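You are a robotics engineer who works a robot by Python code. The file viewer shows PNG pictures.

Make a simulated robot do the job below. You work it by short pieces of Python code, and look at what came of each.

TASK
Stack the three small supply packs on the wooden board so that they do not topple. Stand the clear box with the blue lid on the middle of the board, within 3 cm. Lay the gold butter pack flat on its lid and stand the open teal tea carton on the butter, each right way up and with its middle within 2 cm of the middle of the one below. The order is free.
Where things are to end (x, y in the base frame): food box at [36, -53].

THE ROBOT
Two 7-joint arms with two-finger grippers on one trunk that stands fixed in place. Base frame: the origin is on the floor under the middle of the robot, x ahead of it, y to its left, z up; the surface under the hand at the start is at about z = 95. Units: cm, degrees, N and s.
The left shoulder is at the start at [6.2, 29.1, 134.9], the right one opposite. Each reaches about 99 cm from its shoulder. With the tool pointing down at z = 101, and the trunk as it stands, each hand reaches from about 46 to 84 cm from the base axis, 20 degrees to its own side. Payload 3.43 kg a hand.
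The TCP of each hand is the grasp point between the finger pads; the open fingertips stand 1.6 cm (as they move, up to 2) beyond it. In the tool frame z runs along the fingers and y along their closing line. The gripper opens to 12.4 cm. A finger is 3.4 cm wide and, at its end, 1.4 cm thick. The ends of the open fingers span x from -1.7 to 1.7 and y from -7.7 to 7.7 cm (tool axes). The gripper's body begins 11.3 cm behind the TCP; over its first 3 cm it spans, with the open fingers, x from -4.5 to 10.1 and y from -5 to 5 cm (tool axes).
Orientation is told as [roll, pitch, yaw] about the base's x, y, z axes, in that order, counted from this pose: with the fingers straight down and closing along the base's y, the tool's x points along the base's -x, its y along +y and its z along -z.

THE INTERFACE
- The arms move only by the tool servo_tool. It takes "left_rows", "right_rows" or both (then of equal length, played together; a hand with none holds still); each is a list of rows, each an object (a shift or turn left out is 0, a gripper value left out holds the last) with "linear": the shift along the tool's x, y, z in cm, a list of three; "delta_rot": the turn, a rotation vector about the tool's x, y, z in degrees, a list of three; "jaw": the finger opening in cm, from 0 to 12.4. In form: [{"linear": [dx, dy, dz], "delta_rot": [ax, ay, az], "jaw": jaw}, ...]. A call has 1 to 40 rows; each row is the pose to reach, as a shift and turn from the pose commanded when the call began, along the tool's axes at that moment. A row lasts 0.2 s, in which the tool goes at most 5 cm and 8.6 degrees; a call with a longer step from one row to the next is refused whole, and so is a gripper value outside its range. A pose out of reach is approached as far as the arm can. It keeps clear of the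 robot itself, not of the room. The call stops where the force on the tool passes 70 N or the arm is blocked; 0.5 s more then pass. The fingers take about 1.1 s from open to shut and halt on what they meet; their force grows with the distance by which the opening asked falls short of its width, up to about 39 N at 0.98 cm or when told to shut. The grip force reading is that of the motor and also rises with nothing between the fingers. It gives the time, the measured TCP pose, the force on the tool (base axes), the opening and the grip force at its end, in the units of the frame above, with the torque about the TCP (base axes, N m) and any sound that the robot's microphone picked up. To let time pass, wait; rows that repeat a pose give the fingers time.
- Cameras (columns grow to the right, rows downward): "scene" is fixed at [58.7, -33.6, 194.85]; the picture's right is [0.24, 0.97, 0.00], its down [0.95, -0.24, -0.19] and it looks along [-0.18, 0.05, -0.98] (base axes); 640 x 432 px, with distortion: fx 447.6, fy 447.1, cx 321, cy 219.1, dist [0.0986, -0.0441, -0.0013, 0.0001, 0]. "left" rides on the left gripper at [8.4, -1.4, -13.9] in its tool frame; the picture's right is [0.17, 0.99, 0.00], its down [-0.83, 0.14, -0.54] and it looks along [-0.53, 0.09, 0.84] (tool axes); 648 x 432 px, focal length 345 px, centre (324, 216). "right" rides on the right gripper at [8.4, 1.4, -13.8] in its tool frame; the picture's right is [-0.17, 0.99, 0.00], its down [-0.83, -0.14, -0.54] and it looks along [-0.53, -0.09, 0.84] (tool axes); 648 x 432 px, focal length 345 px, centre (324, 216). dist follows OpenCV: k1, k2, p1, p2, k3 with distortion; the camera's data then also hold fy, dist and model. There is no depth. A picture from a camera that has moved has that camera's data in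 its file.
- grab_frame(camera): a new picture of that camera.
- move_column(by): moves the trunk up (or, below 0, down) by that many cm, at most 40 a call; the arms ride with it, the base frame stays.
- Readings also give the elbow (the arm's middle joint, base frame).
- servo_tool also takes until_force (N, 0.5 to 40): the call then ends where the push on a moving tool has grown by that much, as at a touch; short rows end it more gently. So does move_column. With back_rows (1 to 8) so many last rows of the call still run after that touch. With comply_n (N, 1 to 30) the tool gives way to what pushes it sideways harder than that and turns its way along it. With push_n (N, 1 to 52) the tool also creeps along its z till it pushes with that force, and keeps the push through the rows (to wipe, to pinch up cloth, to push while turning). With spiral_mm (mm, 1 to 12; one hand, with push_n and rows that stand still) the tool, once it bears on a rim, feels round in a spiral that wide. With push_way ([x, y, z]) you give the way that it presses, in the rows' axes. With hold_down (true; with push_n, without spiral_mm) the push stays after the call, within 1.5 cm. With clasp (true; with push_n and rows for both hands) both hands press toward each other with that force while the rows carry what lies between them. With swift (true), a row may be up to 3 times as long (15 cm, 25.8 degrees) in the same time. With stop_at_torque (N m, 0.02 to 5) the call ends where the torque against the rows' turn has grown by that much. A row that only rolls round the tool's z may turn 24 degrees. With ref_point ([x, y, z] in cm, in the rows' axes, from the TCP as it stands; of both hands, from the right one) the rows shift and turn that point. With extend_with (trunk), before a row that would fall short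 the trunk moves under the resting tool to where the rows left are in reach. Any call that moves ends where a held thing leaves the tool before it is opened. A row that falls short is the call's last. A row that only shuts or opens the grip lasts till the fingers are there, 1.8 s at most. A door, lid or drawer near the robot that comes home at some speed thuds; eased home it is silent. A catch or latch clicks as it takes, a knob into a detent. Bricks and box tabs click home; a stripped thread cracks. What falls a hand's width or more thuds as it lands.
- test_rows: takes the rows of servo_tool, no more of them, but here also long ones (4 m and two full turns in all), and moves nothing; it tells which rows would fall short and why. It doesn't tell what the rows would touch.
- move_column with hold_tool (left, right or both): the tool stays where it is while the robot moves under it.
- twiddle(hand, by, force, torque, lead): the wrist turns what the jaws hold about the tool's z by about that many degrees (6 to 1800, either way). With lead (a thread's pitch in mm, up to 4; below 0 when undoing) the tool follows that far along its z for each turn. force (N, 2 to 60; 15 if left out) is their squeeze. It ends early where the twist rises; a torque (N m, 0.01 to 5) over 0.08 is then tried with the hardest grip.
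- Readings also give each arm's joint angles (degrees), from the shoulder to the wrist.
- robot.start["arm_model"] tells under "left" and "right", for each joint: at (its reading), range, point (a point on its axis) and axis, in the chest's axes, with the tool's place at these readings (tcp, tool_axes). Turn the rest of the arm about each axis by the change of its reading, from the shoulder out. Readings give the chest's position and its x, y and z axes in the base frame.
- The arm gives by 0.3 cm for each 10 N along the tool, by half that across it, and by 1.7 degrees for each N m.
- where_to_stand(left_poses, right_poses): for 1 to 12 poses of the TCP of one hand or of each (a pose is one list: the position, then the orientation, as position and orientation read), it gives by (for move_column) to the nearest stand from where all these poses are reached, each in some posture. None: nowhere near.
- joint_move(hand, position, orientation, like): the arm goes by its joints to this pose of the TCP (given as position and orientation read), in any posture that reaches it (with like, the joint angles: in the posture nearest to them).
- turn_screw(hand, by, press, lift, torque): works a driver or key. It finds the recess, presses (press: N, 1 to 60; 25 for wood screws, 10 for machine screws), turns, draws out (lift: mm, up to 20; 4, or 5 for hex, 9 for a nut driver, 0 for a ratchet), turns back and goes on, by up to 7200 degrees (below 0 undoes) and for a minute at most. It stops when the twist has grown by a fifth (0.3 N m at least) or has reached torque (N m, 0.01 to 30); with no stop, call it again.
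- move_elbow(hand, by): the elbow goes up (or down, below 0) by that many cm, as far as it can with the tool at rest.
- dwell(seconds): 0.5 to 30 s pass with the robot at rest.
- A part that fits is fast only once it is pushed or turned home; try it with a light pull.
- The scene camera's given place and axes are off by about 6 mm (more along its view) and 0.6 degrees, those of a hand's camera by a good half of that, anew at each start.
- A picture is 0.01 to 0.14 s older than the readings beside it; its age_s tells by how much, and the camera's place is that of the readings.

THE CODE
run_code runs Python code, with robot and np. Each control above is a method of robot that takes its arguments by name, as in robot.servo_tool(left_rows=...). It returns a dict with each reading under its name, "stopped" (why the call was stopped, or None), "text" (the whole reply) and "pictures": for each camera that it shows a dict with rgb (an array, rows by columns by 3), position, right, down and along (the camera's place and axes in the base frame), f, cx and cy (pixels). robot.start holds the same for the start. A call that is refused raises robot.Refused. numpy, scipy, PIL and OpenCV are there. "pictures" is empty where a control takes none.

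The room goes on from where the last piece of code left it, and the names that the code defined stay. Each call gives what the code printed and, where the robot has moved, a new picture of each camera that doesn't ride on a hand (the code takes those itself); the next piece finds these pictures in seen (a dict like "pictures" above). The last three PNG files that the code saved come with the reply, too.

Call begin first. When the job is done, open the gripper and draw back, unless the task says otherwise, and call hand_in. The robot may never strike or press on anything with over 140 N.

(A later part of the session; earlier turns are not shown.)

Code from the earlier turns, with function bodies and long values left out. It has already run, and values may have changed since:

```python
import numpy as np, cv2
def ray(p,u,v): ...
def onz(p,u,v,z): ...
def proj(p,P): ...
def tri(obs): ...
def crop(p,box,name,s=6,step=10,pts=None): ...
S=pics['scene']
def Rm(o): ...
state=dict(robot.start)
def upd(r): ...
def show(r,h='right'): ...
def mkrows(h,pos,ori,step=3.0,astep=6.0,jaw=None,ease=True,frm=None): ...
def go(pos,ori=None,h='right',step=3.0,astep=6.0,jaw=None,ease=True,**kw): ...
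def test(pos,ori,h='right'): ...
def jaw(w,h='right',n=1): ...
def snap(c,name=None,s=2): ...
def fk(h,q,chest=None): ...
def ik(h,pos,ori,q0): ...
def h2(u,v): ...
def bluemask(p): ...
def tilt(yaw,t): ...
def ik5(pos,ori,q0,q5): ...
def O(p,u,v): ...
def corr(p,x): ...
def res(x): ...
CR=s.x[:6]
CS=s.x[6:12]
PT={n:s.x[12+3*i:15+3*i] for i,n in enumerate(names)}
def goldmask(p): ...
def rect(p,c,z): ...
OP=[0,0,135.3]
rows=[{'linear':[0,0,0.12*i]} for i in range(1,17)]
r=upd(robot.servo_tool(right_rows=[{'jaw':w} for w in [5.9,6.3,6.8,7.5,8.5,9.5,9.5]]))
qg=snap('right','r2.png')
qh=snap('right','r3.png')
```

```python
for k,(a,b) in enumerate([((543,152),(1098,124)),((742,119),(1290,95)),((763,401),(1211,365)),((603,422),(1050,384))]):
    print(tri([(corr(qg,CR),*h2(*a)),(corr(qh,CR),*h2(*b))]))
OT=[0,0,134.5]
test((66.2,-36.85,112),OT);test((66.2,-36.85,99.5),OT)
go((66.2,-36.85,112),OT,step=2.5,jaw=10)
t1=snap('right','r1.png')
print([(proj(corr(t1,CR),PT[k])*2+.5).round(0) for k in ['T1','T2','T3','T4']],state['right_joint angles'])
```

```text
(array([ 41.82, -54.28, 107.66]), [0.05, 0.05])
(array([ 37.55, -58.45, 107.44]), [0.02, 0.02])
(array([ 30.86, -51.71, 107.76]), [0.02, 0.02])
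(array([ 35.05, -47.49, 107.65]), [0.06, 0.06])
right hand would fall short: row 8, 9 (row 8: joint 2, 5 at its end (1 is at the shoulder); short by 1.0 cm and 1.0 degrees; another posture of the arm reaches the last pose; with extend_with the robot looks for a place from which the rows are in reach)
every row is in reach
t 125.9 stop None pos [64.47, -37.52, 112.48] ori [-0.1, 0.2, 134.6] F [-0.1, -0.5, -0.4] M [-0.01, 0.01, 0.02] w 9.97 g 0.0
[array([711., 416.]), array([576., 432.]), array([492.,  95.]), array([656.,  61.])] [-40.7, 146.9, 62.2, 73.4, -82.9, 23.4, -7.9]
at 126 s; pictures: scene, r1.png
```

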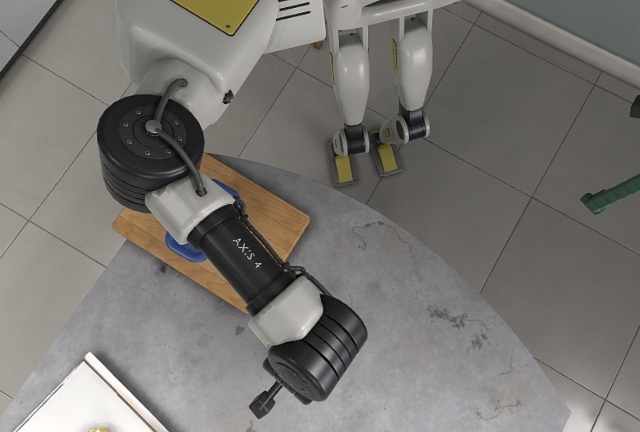

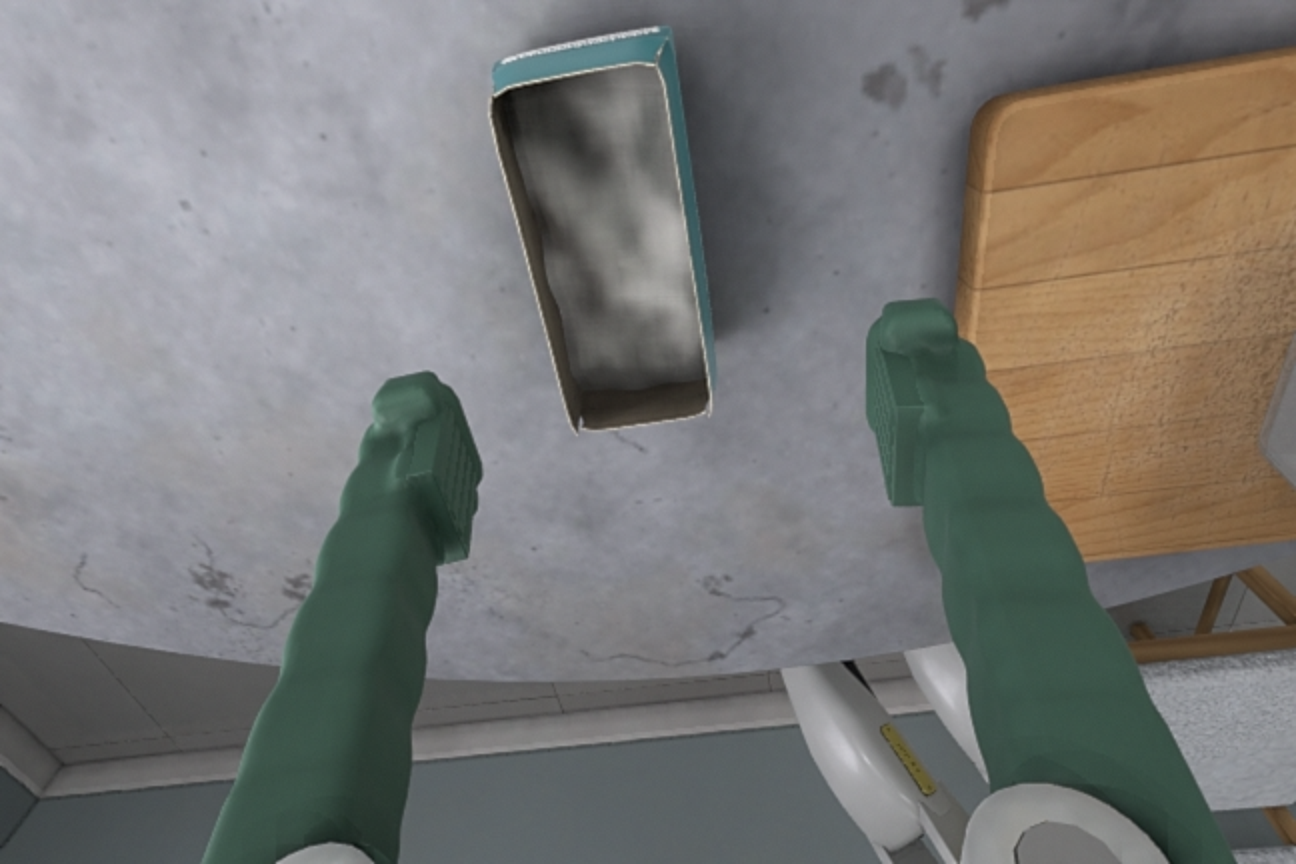

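```python
print(state['text'])
for t in [-15,-8,0,8,15]:
    for z in [110,106,103,99.5]:
        q,e=ik('right',np.array([66.2,-36.85,z]),[0,t,134.5],np.array(state['right_joint angles']));print(t,z,q.round(0),round(e,2))
```

```text
time: 125.9
left_position: [50.1, 22.02, 117.83]
left_orientation: [0.2, -0.1, 25.1]
left_contact_force: [0.0, 0.0, 0.9]
left_moment: [0.04, 0.03, -0.01]
left_width: 12.41
left_grip_force: 0.0
left_joint angles: [154.3, 29.8, -115.6, 111.9, -73.5, 30.0, -166.2]
left_elbow: [34.17, 45.88, 154.49]
right_position: [64.47, -37.52, 112.48]
right_orientation: [-0.1, 0.2, 134.6]
right_contact_force: [-0.1, -0.5, -0.4]
right_moment: [-0.01, 0.01, 0.02]
right_width: 9.97
right_grip_force: 0.0
right_joint angles: [-40.7, 146.9, 62.2, 73.4, -82.9, 23.4, -7.9]
right_elbow: [38.24, -47.71, 146.04]
right hand out of reach, approached as far as the arm can: row 10 (row 10: joint 2, 5 at its end (1 is at the shoulder); short by 1.3 cm and 0.0 degrees)
right joints allow a turn about the tool's z of: [180.0, -160.0]
trunk travel left (down, up): [-48.7, 10.4]
chest position: [5.09, -0.13, 133.95]
chest axes: [[0.9108, 0.0001, -0.4129], [0.0, 1.0, 0.0002], [0.4129, -0.0002, 0.9108]]
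-15 110 [-47. 147.  64.  61. -84.  35. -18.] 2.91
-15 106 [-52. 147.  68.  59. -84.  31. -19.] 2.53
-15 103 [-57. 147.  71.  57. -84.  27. -21.] 2.38
-15 99.5 [-62. 147.  76.  55. -84.  23. -22.] 2.35
-8 110 [-47. 147.  66.  65. -84.  27. -14.] 1.71
-8 106 [-52. 147.  70.  63. -84.  23. -16.] 1.3
-8 103 [-57. 147.  73.  61. -84.  20. -17.] 1.12
-8 99.5 [-62. 147.  78.  59. -84.  15. -18.] 1.05
0 110 [-46. 147.  68.  70. -84.  19.  -9.] 0.6
0 106 [-52. 147.  72.  68. -84.  14. -10.] 0.17
0 103 [-55. 147.  72.  68. -82.  13. -10.] 0.08
0 99.5 [-58. 147.  72.  68. -79.  11. -10.] 0.07
8 110 [-44. 147.  66.  78. -82.  12.  -2.] 0.04
8 106 [-47. 147.  63.  79. -77.  11.   0.] 0.03
8 103 [-49. 147.  62.  79. -74.   9.   1.] 0.02
8 99.5 [-53. 147.  62.  78. -72.   7.   1.] 0.02
15 110 [-42. 147.  64.  85. -80.   5.   5.] 0.03
15 106 [-45. 147.  62.  86. -76.   3.   6.] 0.02
15 103 [-48. 147.  61.  86. -74.   1.   7.] 0.02
15 99.5 [-52. 147.  62.  85. -72.  -2.   6.] 0.02
at 126 s; pictures: none, as the robot has not moved
```

```python
OT=[0,7,134.5]
go((64.3,-37.5,111),OT,step=2)
go((66.15,-36.85,109),OT,step=1.5)
go((66.15,-36.85,106),OT,step=1.5)
t2=snap('right','r1.png')
print([(proj(corr(t2,CR),PT[k])*2+.5).round(0) for k in ['T1','T2','T3','T4']],state['right_joint angles'])
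```

```text
t 127.0 stop None pos [64.37, -37.38, 111.07] ori [-0.3, 6.9, 134.6] F [0.7, 0.6, 0.6] M [0.03, -0.04, 0.01] w 9.97 g 0.2
t 128.1 stop None pos [65.98, -36.82, 108.77] ori [0.2, 7.1, 134.7] F [-1.0, 0.6, -1.6] M [0.02, -0.02, 0.0] w 9.97 g 0.0
t 129.2 stop None pos [66.13, -36.8, 106.1] ori [-0.2, 6.8, 134.1] F [-0.1, -0.5, -1.0] M [0.01, -0.01, 0.0] w 9.97 g 0.1
[array([787., 556.]), array([616., 573.]), array([524., 169.]), array([732., 126.])] [-52.0, 146.5, 69.7, 75.1, -80.7, 7.9, -3.3]
at 129 s; pictures: scene, r1.png
```

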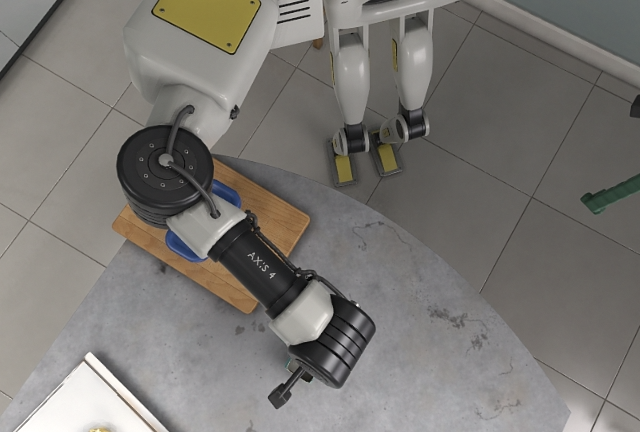

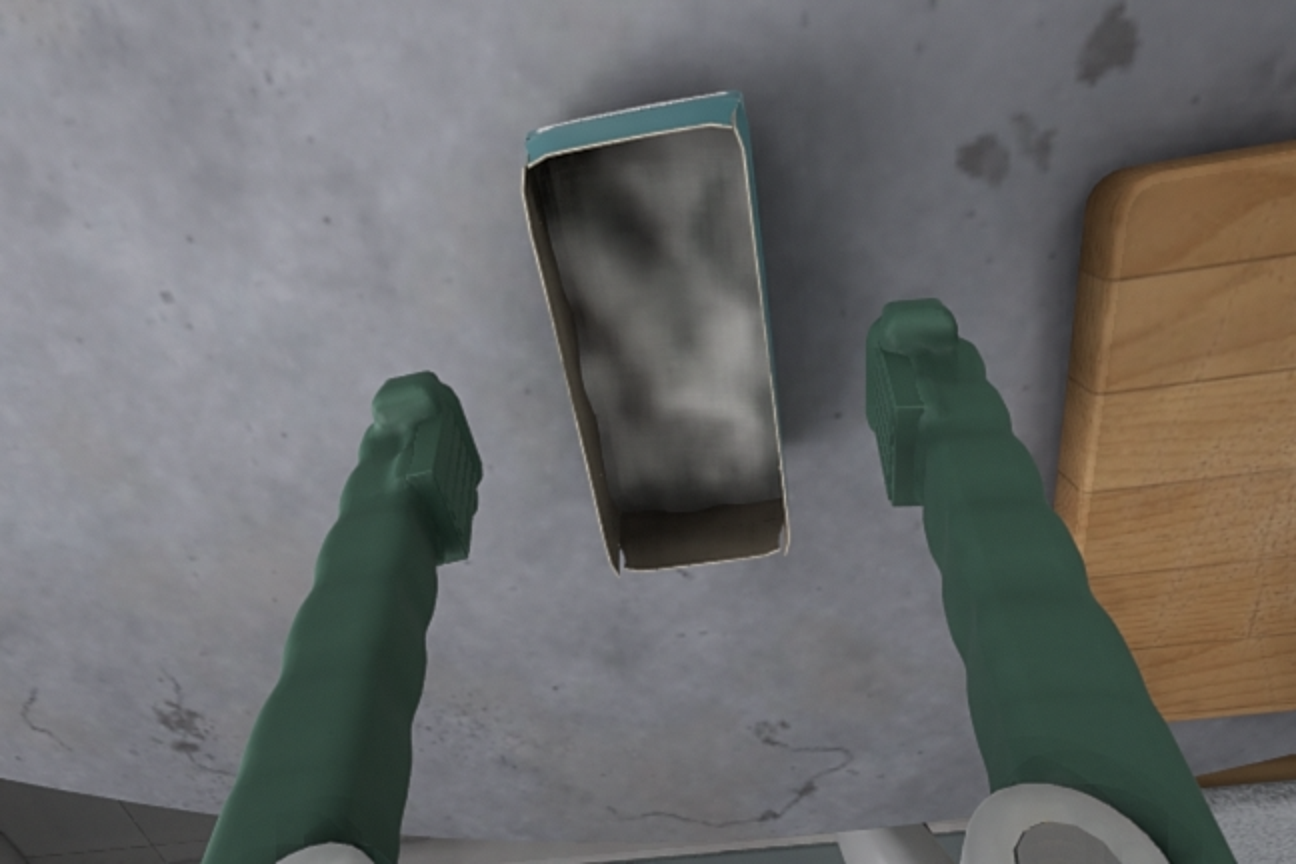

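```python
OT=[0,7,135.0]
r=go((66.2,-36.9,100.2),OT,step=0.9,until_force=3)
t3=snap('right','r1.png')
if not r['stopped']:
    r=upd(robot.servo_tool(right_rows=[{'jaw':w} for w in [9,8.2,7.6,7.2,7.2]]));show(r)
    for w in [6.85,6.5,6.15,5.8,5.45,5.1]:
        if state['right_grip_force']>7: break
        jaw(w,n=2)
    t4=snap('right','r2.png')
```

```text
t 132.2 stop None pos [66.36, -37.07, 100.19] ori [0.3, 7.1, 135.2] F [-0.1, -0.2, 0.8] M [0.01, -0.01, 0.0] w 9.97 g 0.0
t 133.8 stop None pos [66.43, -36.9, 100.25] ori [0.3, 7.1, 135.2] F [-0.5, 0.4, 0.8] M [0.04, -0.01, 0.01] w 7.23 g 0.1
t 134.4 stop None pos [66.43, -36.91, 100.25] ori [0.3, 7.1, 135.2] F [-0.2, 0.2, 0.0] M [0.04, 0.01, 0.0] w 6.85 g 0.0
t 135.0 stop None pos [66.43, -36.92, 100.25] ori [0.3, 7.1, 135.1] F [-0.1, -0.3, 0.6] M [0.03, -0.02, -0.01] w 6.61 g 1.6
t 135.8 stop None pos [66.43, -36.92, 100.25] ori [0.3, 7.1, 135.1] F [0.4, -0.2, 0.6] M [-0.04, -0.11, -0.03] w 6.52 g 10.3
at 136 s; pictures: scene, r1.png, r2.png
```

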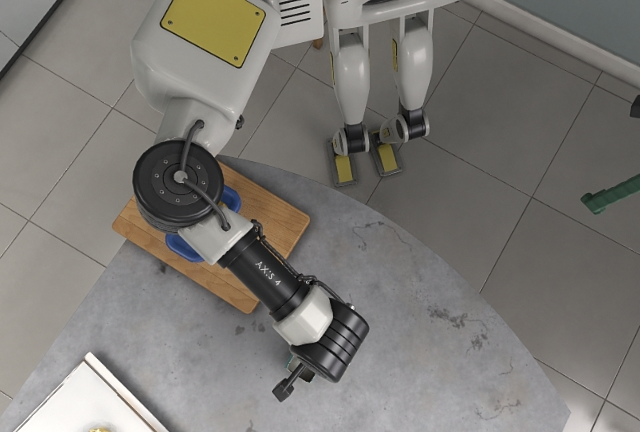

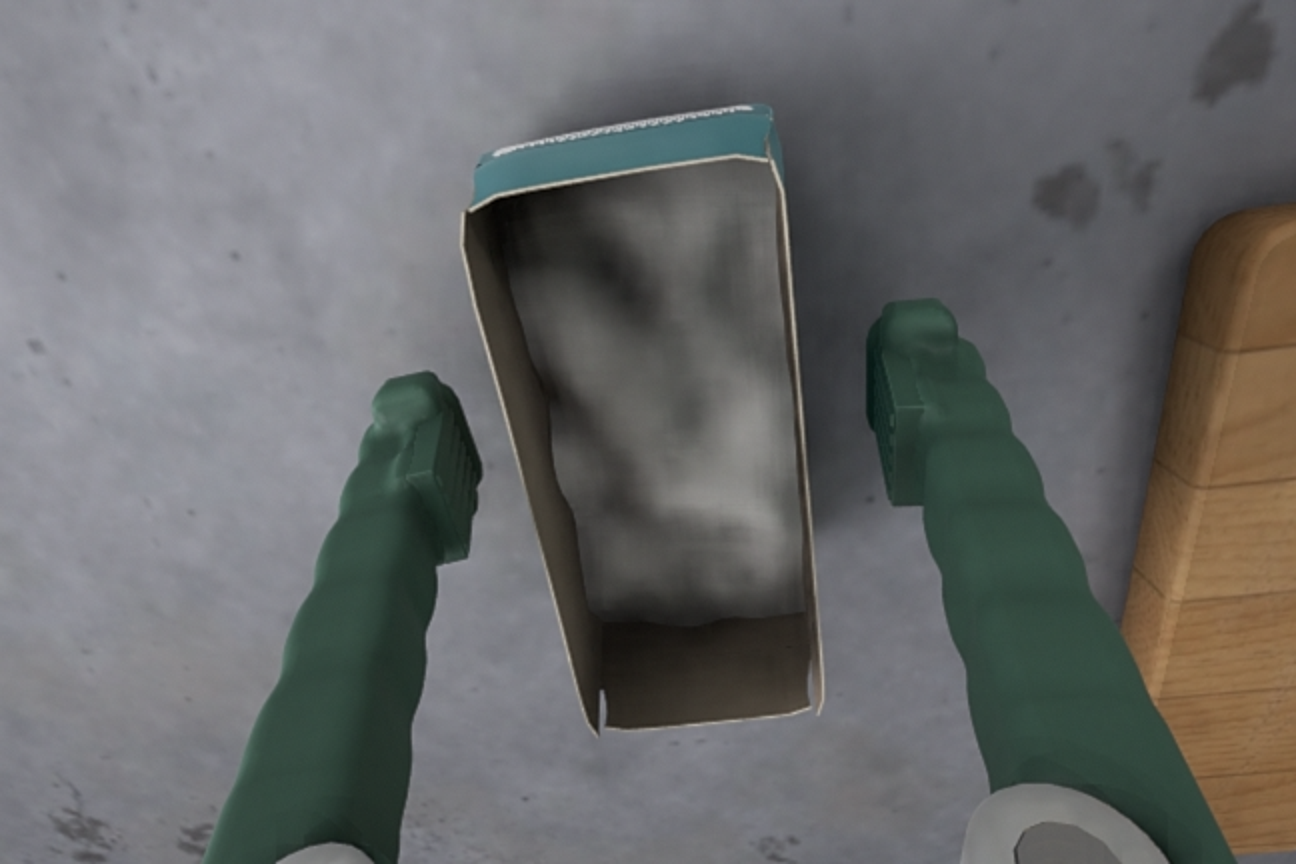

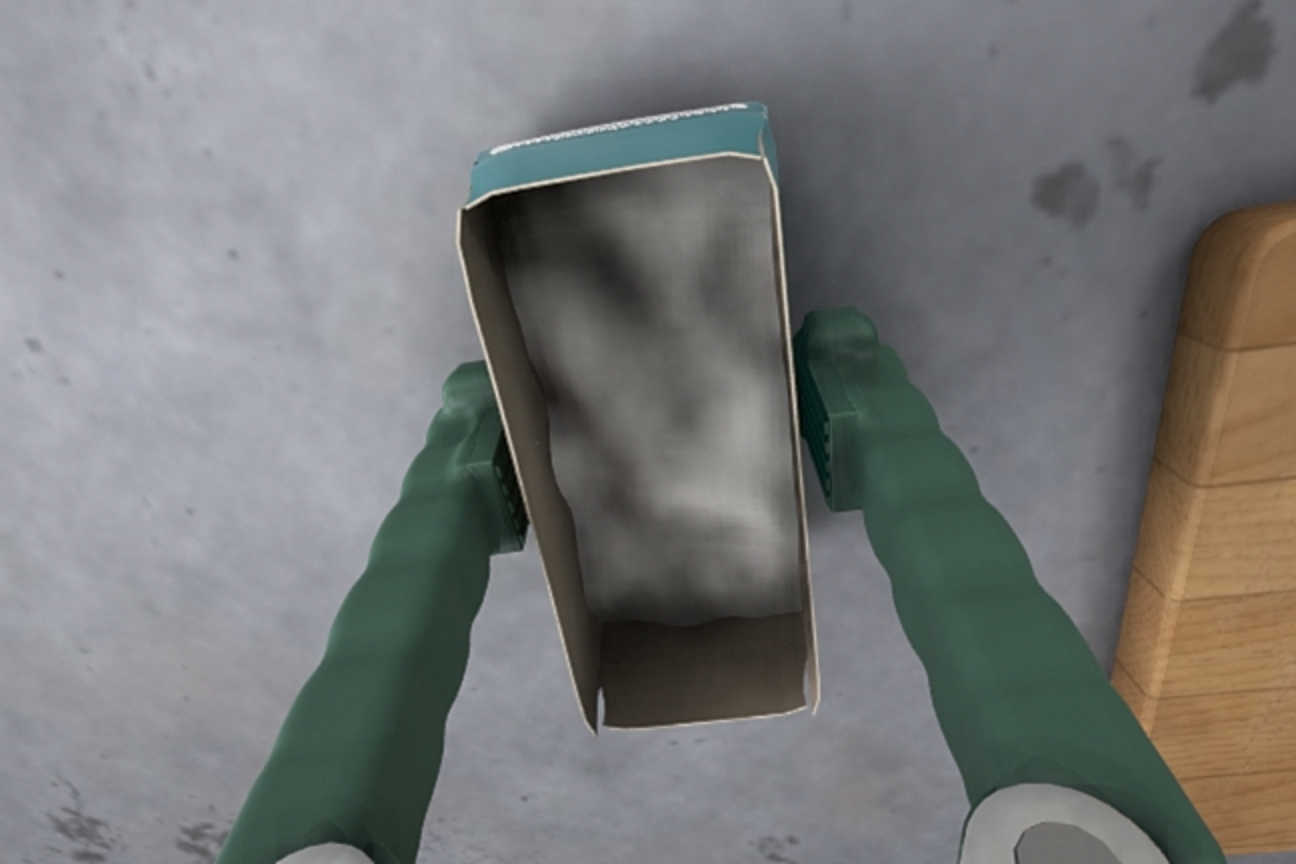

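```python
TG=np.array(state['right_position']);OT=[0.2,7.1,135.1]
go((66.3,-37.0,103),OT,step=1.0)
show(upd(robot.dwell(seconds=0.5)))
go((64,-38.5,109),OT,step=1.8)
t5=snap('right','r1.png')
test((55,-43,118),OT)
go((55,-43,118),OT,step=2.2)
go((36.25,-52.9,118),[0.2,7.1,135.3],step=2.2)
t6=snap('right','r2.png')
```

```text
t 137.1 stop None pos [66.28, -37.16, 102.91] ori [0.2, 7.1, 135.1] F [-0.2, 0.7, -1.2] M [-0.01, -0.02, -0.02] w 6.52 g 11.2
t 137.6 stop None pos [66.29, -37.17, 102.89] ori [0.3, 7.1, 135.1] F [-0.2, 0.6, -1.0] M [0.0, 0.0, 0.03] w 6.52 g 10.8
t 139.4 stop None pos [63.93, -38.41, 109.09] ori [0.1, 7.1, 135.3] F [0.2, 0.3, -1.7] M [0.01, 0.07, 0.01] w 6.52 g 10.7
every row is in reach
t 141.8 stop None pos [55.04, -43.01, 117.82] ori [0.2, 7.1, 135.1] F [0.1, 0.4, -0.8] M [0.03, 0.01, -0.01] w 6.52 g 10.3
t 145.1 stop None pos [36.2, -52.95, 117.98] ori [0.1, 7.1, 135.2] F [-0.3, -0.3, -1.3] M [0.01, -0.02, 0.04] w 6.52 g 11.0
at 145 s; pictures: scene, r1.png, r2.png
```

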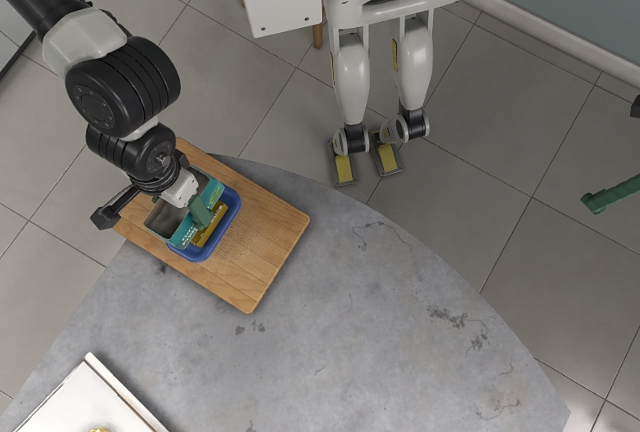

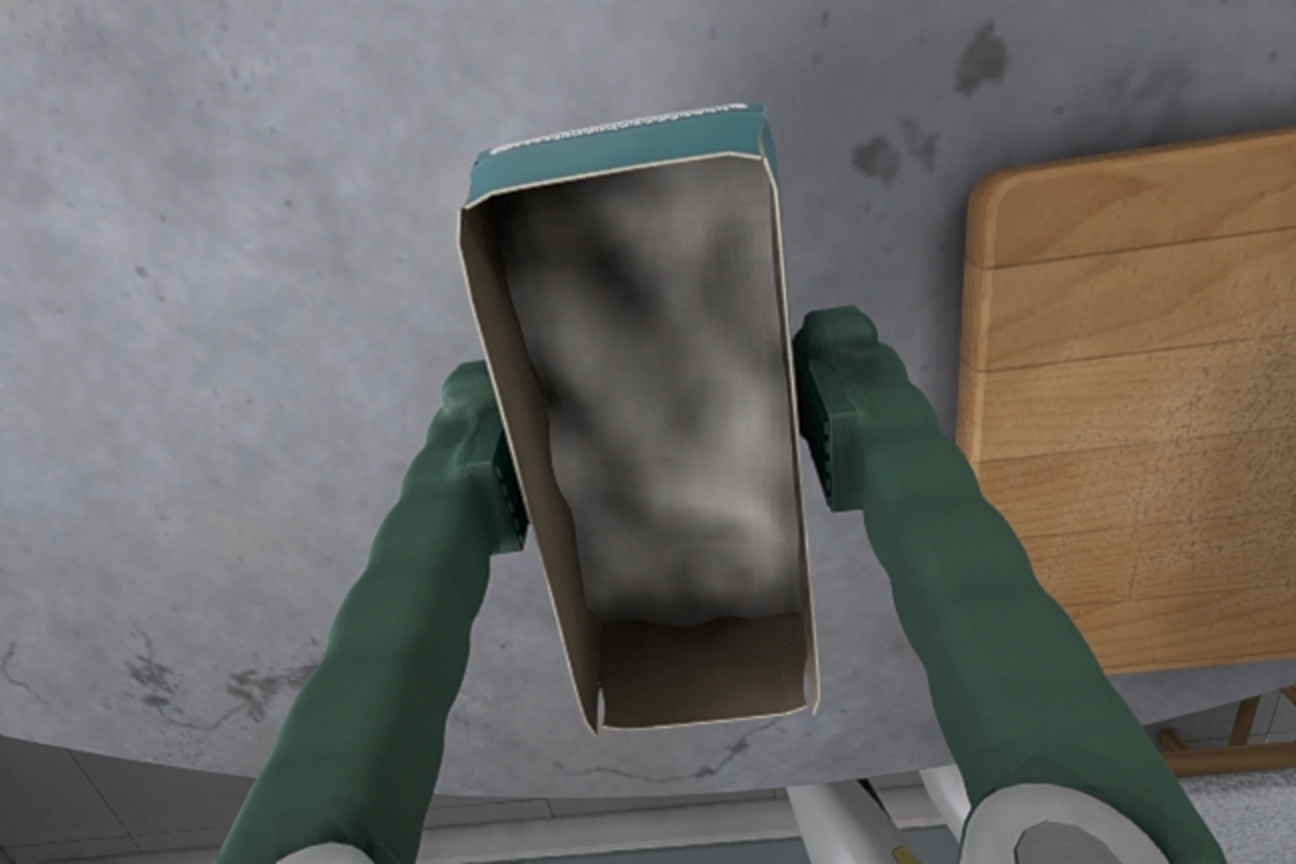

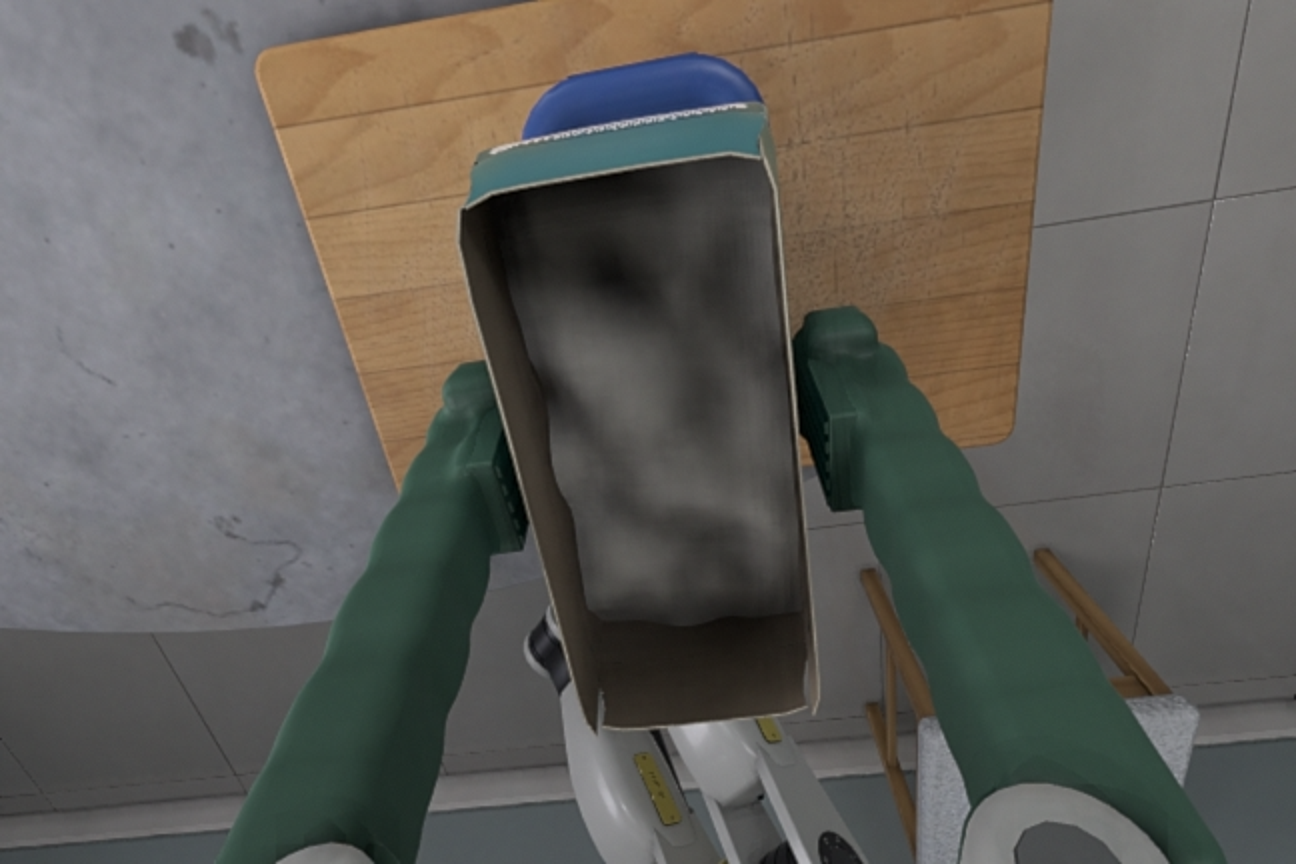

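```python
OT=[0.2,7.1,135.3]
go((36.35,-53.0,113.8),OT,step=1.2,until_force=3)
s2=snap('scene')
BT=[(41.82,-54.28,107.65),(37.55,-58.45,107.65),(30.86,-51.71,107.65),(35.05,-47.49,107.65)]
crop(corr(s2,CS),(130,160,260,280),'a.png',8,pts=BT)
```

```text
t 147.2 stop None pos [36.47, -52.94, 113.73] ori [0.1, 7.0, 135.2] F [-0.3, 0.5, -1.0] M [0.0, 0.01, 0.01] w 6.52 g 11.3
at 147 s; pictures: scene, a.png
```

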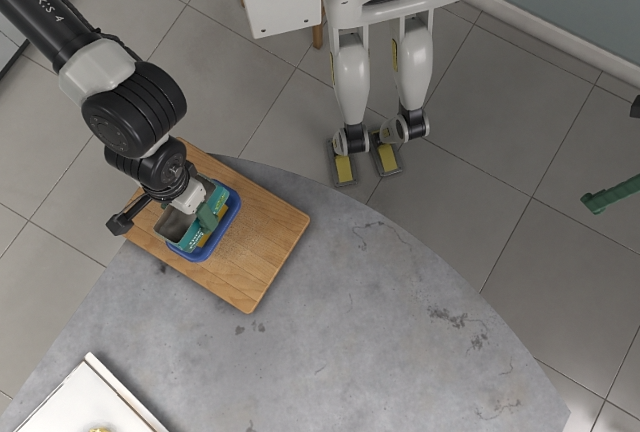

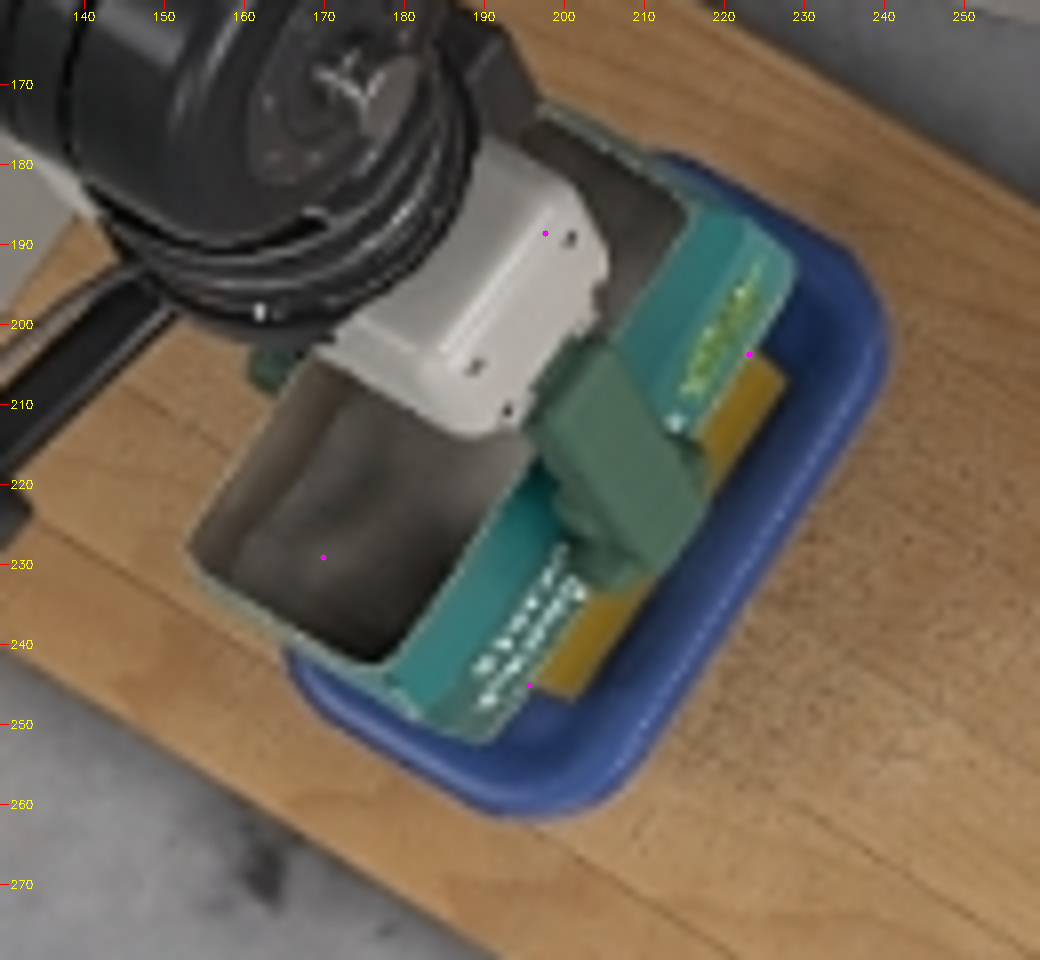

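```python
go((36.3,-53.0,112.0),OT,step=0.12,ease=False,until_force=2.5)
show(upd(robot.dwell(seconds=0.8)))
dn=(Rm(state['right_orientation']).T@np.array([0,0,-0.07])).tolist()
for i in range(6):
    if state['right_contact_force'][2]>0.3: break
    r=upd(robot.servo_tool(right_rows=[{'linear':dn}]*4));show(r)
t7=snap('right','r1.png')
```

```text
t 150.2 stop stopped in row 12 (right hand): the force on the tool changed by as much as was asked; the commanded pose now lies on the row's line, as far along as the tool got pos [36.18, -52.78, 112.83] ori [0.2, 7.0, 135.2] F [0.5, 0.0, -0.1] M [0.01, 0.02, 0.03] w 6.52 g 10.5
t 150.9 stop None pos [36.18, -52.78, 112.83] ori [0.2, 7.0, 135.2] F [-0.3, 0.8, 0.8] M [-0.03, 0.05, -0.01] w 6.52 g 10.5
at 151 s; pictures: scene, r1.png
```

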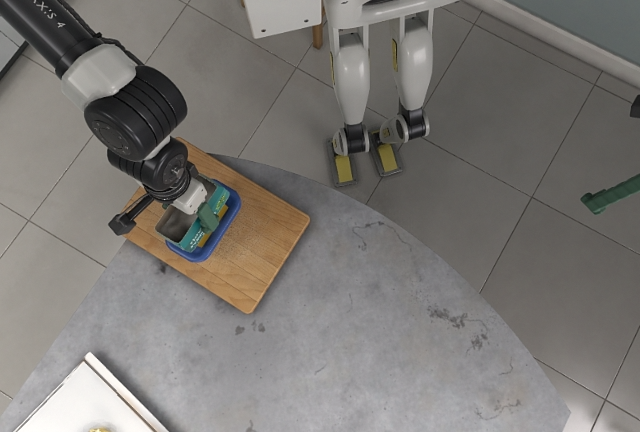

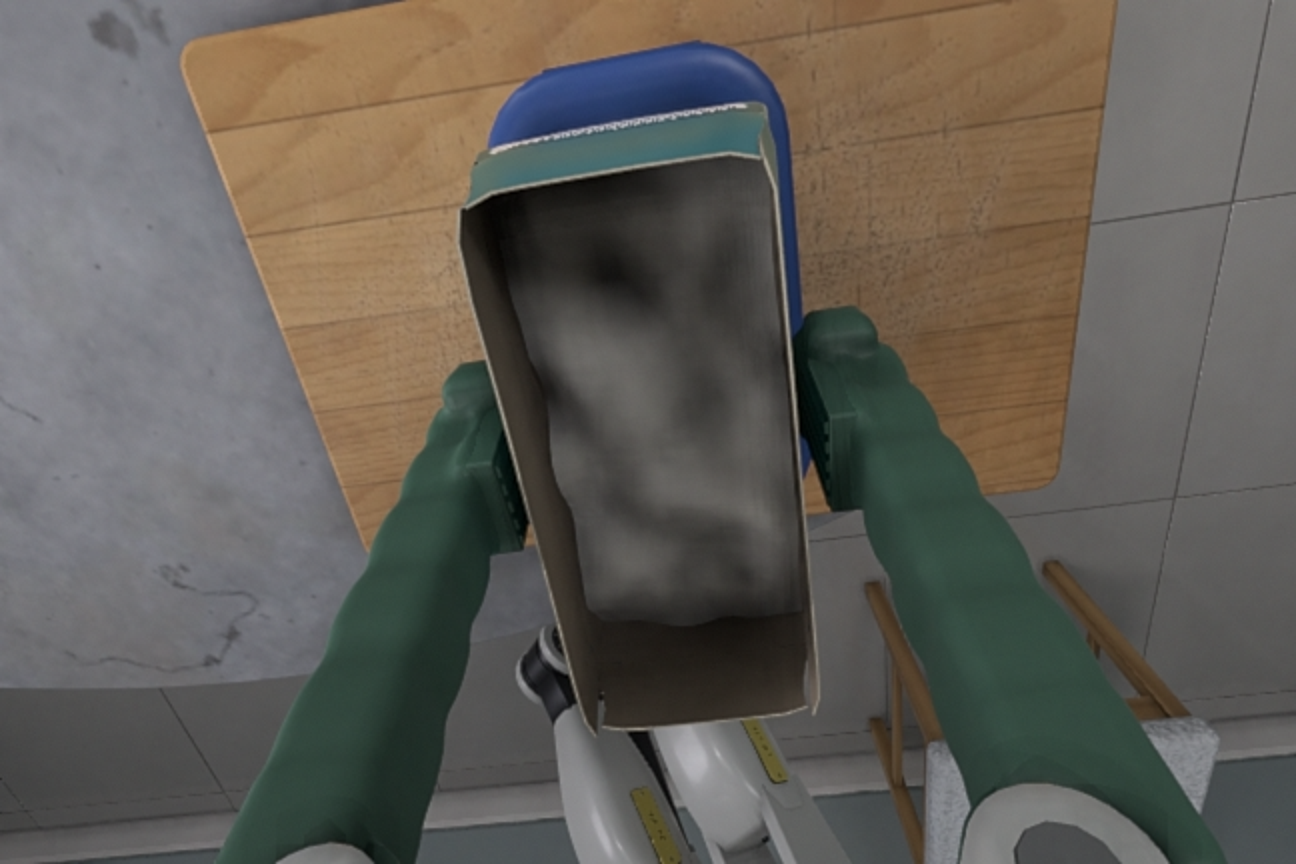

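```python
r=upd(robot.servo_tool(right_rows=[{'jaw':w} for w in [6.5,6.9,7.5,8.5,9.5,10.5,11,11]]));show(r)
go((36.2,-52.8,125),OT,step=2)
u1=snap('right','r1.png')
test((54,-40,125),[0,7,135.3])
go((54,-40,125),[0,7,135.3],step=3,jaw=12.4)
u2=snap('right','r2.png')
```

```text
t 153.3 stop None pos [36.18, -52.79, 112.82] ori [0.2, 7.0, 135.2] F [0.1, -0.5, -0.3] M [-0.02, -0.02, 0.01] w 10.99 g 0.1
t 155.8 stop None pos [36.17, -52.73, 125.05] ori [0.2, 7.0, 135.2] F [-0.5, 0.3, 0.6] M [-0.06, -0.01, 0.01] w 10.99 g 0.0
every row is in reach
t 158.5 stop None pos [53.73, -40.21, 124.96] ori [0.0, 7.1, 135.5] F [0.2, -0.4, 0.4] M [0.04, 0.02, 0.01] w 12.39 g 0.0
at 159 s; pictures: scene, r1.png, r2.png
```

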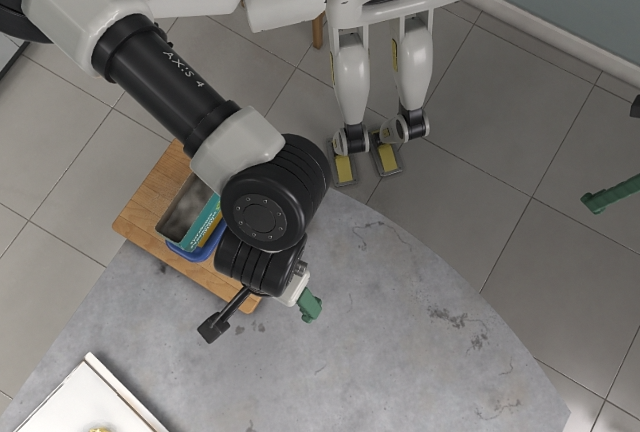

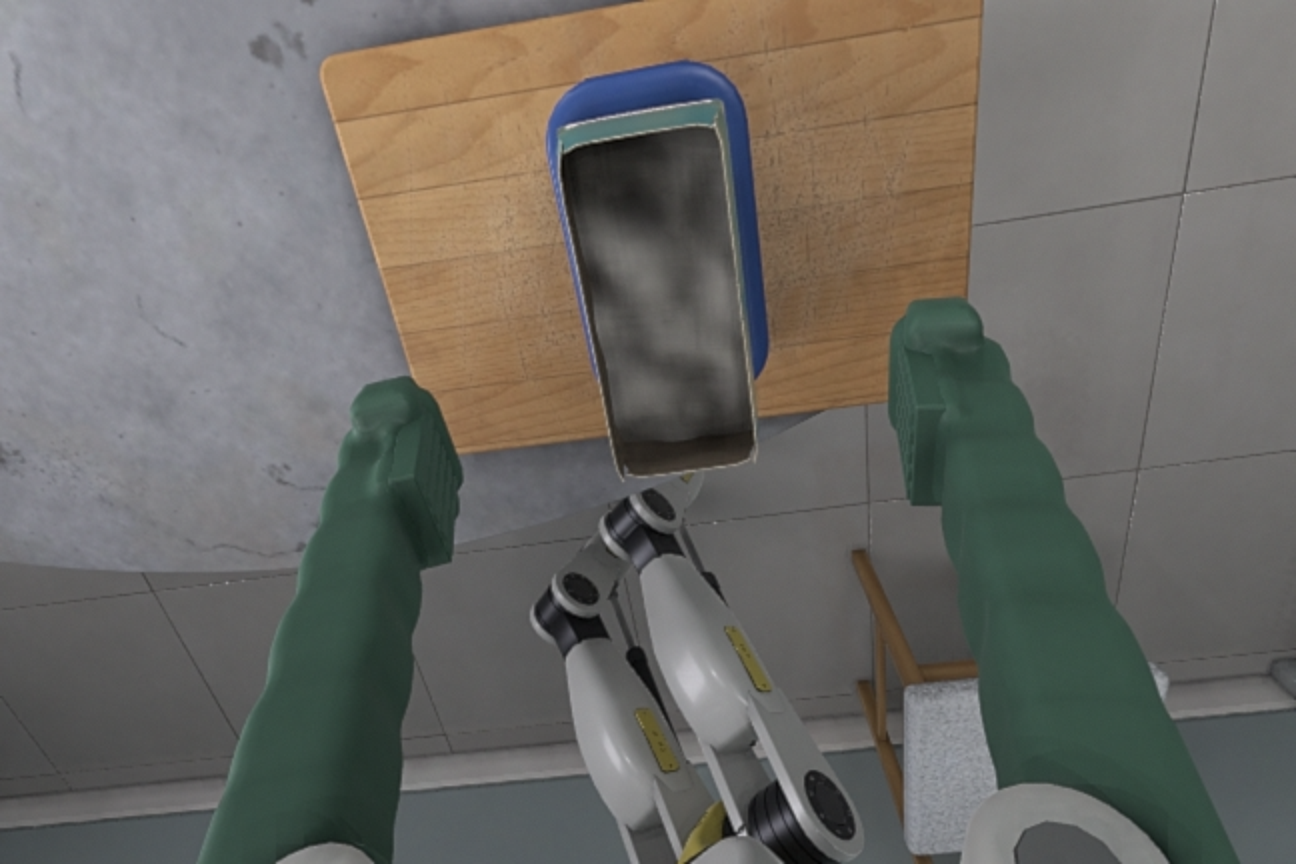

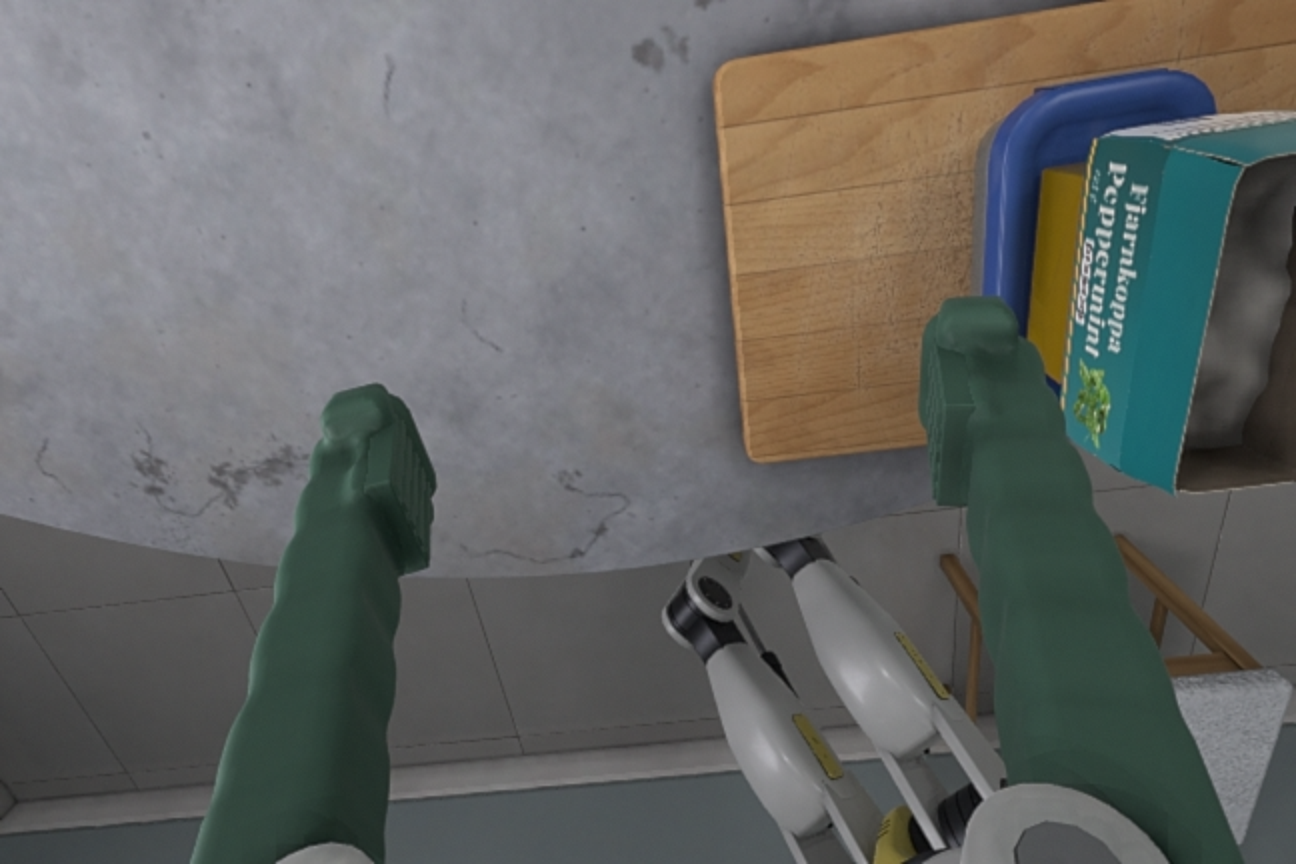

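```python
test((56,-31,120),[0,10,-135])
go((56,-31,120),[0,10,-135],astep=7)
ua=snap('right')
show(upd(robot.dwell(seconds=5)))
u3=snap('right','r1.png');s3=snap('scene')
zt=103.1+112.83-100.25
tc=np.array([onz(corr(u1,CR),*h2(*uv),zt) for uv in [(560,152),(716,124),(756,461),(623,480)]]);print('carton top',tc.mean(0))
print(tri([(corr(u1,CR),*h2(560,152)),(corr(u2,CR),*h2(1243,166))]),tri([(corr(u1,CR),*h2(623,480)),(corr(u2,CR),*h2(1174,493))]))
sc=corr(s3,CS)
bd=[onz(corr(S,CS),*uv,97.4) for uv in [(311,217.5),(249.5,316),(110,227)]];print('board mid at start',(bd[0]+bd[2])/2)
crop(sc,(100,125,330,325),'a.png',5,pts=BT+list(tc)+bd)
print('change while waiting',np.abs(cv2.GaussianBlur(ua['rgb'],(5,5),0).astype(int)-cv2.GaussianBlur(u3['rgb'],(5,5),0)).max())
```

```text
every row is in reach
t 163.0 stop None pos [56.25, -30.83, 120.0] ori [0.1, 9.8, -134.8] F [0.1, -0.4, 0.5] M [0.02, -0.06, 0.0] w 12.39 g 0.0
t 168.0 stop None pos [56.28, -30.84, 120.04] ori [0.1, 9.8, -134.8] F [-0.3, -0.4, 0.5] M [0.05, 0.02, -0.01] w 12.39 g 0.1
carton top [ 35.9646965  -52.71653293 115.68      ]
(array([ 42.18, -55.28, 115.51]), [0.11, 0.11]) (array([ 33.51, -46.58, 115.56]), [0.16, 0.16])
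board mid at start [ 35.71288833 -52.35083576  97.4       ]
change while waiting 31
at 168 s; pictures: scene, r1.png, a.png
```

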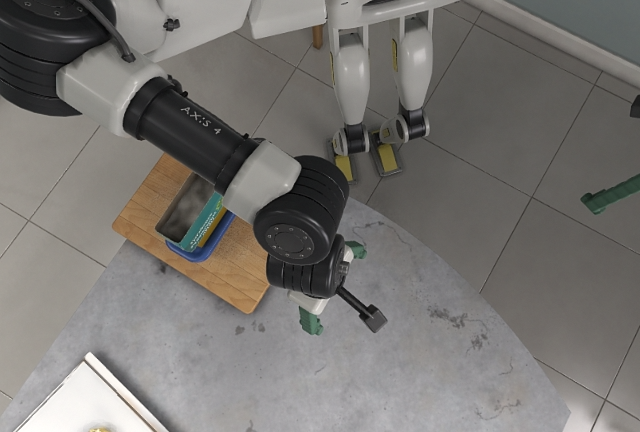

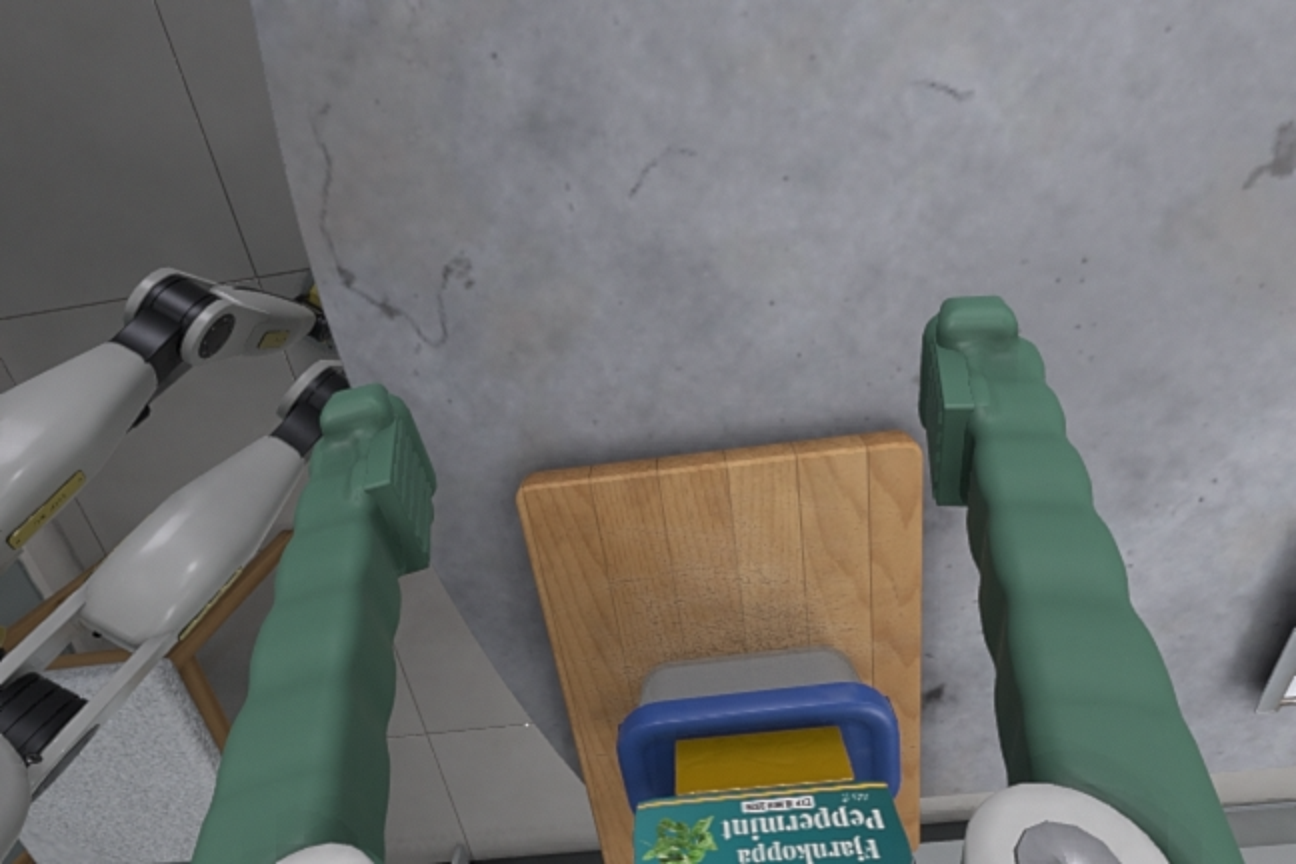

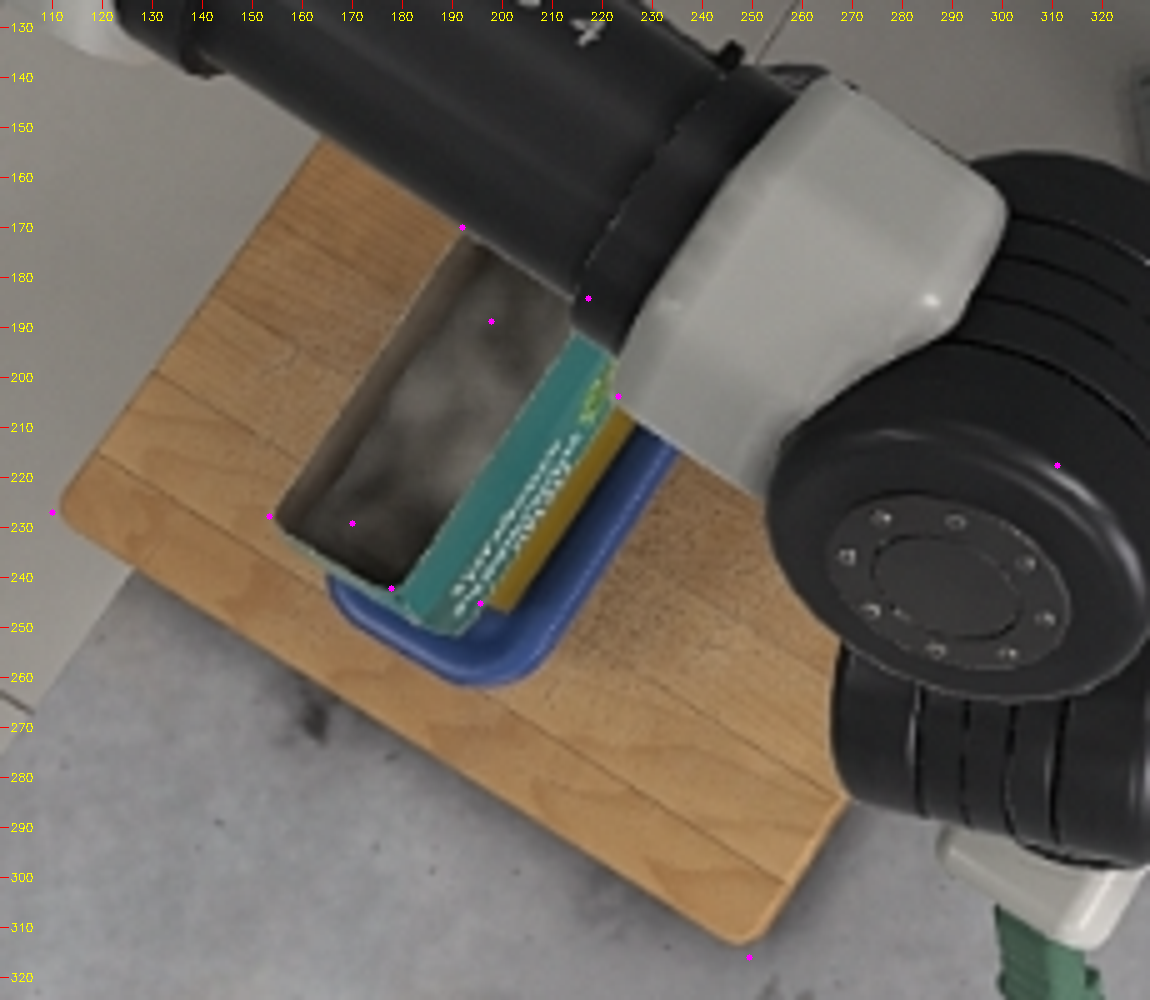

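Request:
hand_in()

```text
Handed in.
```

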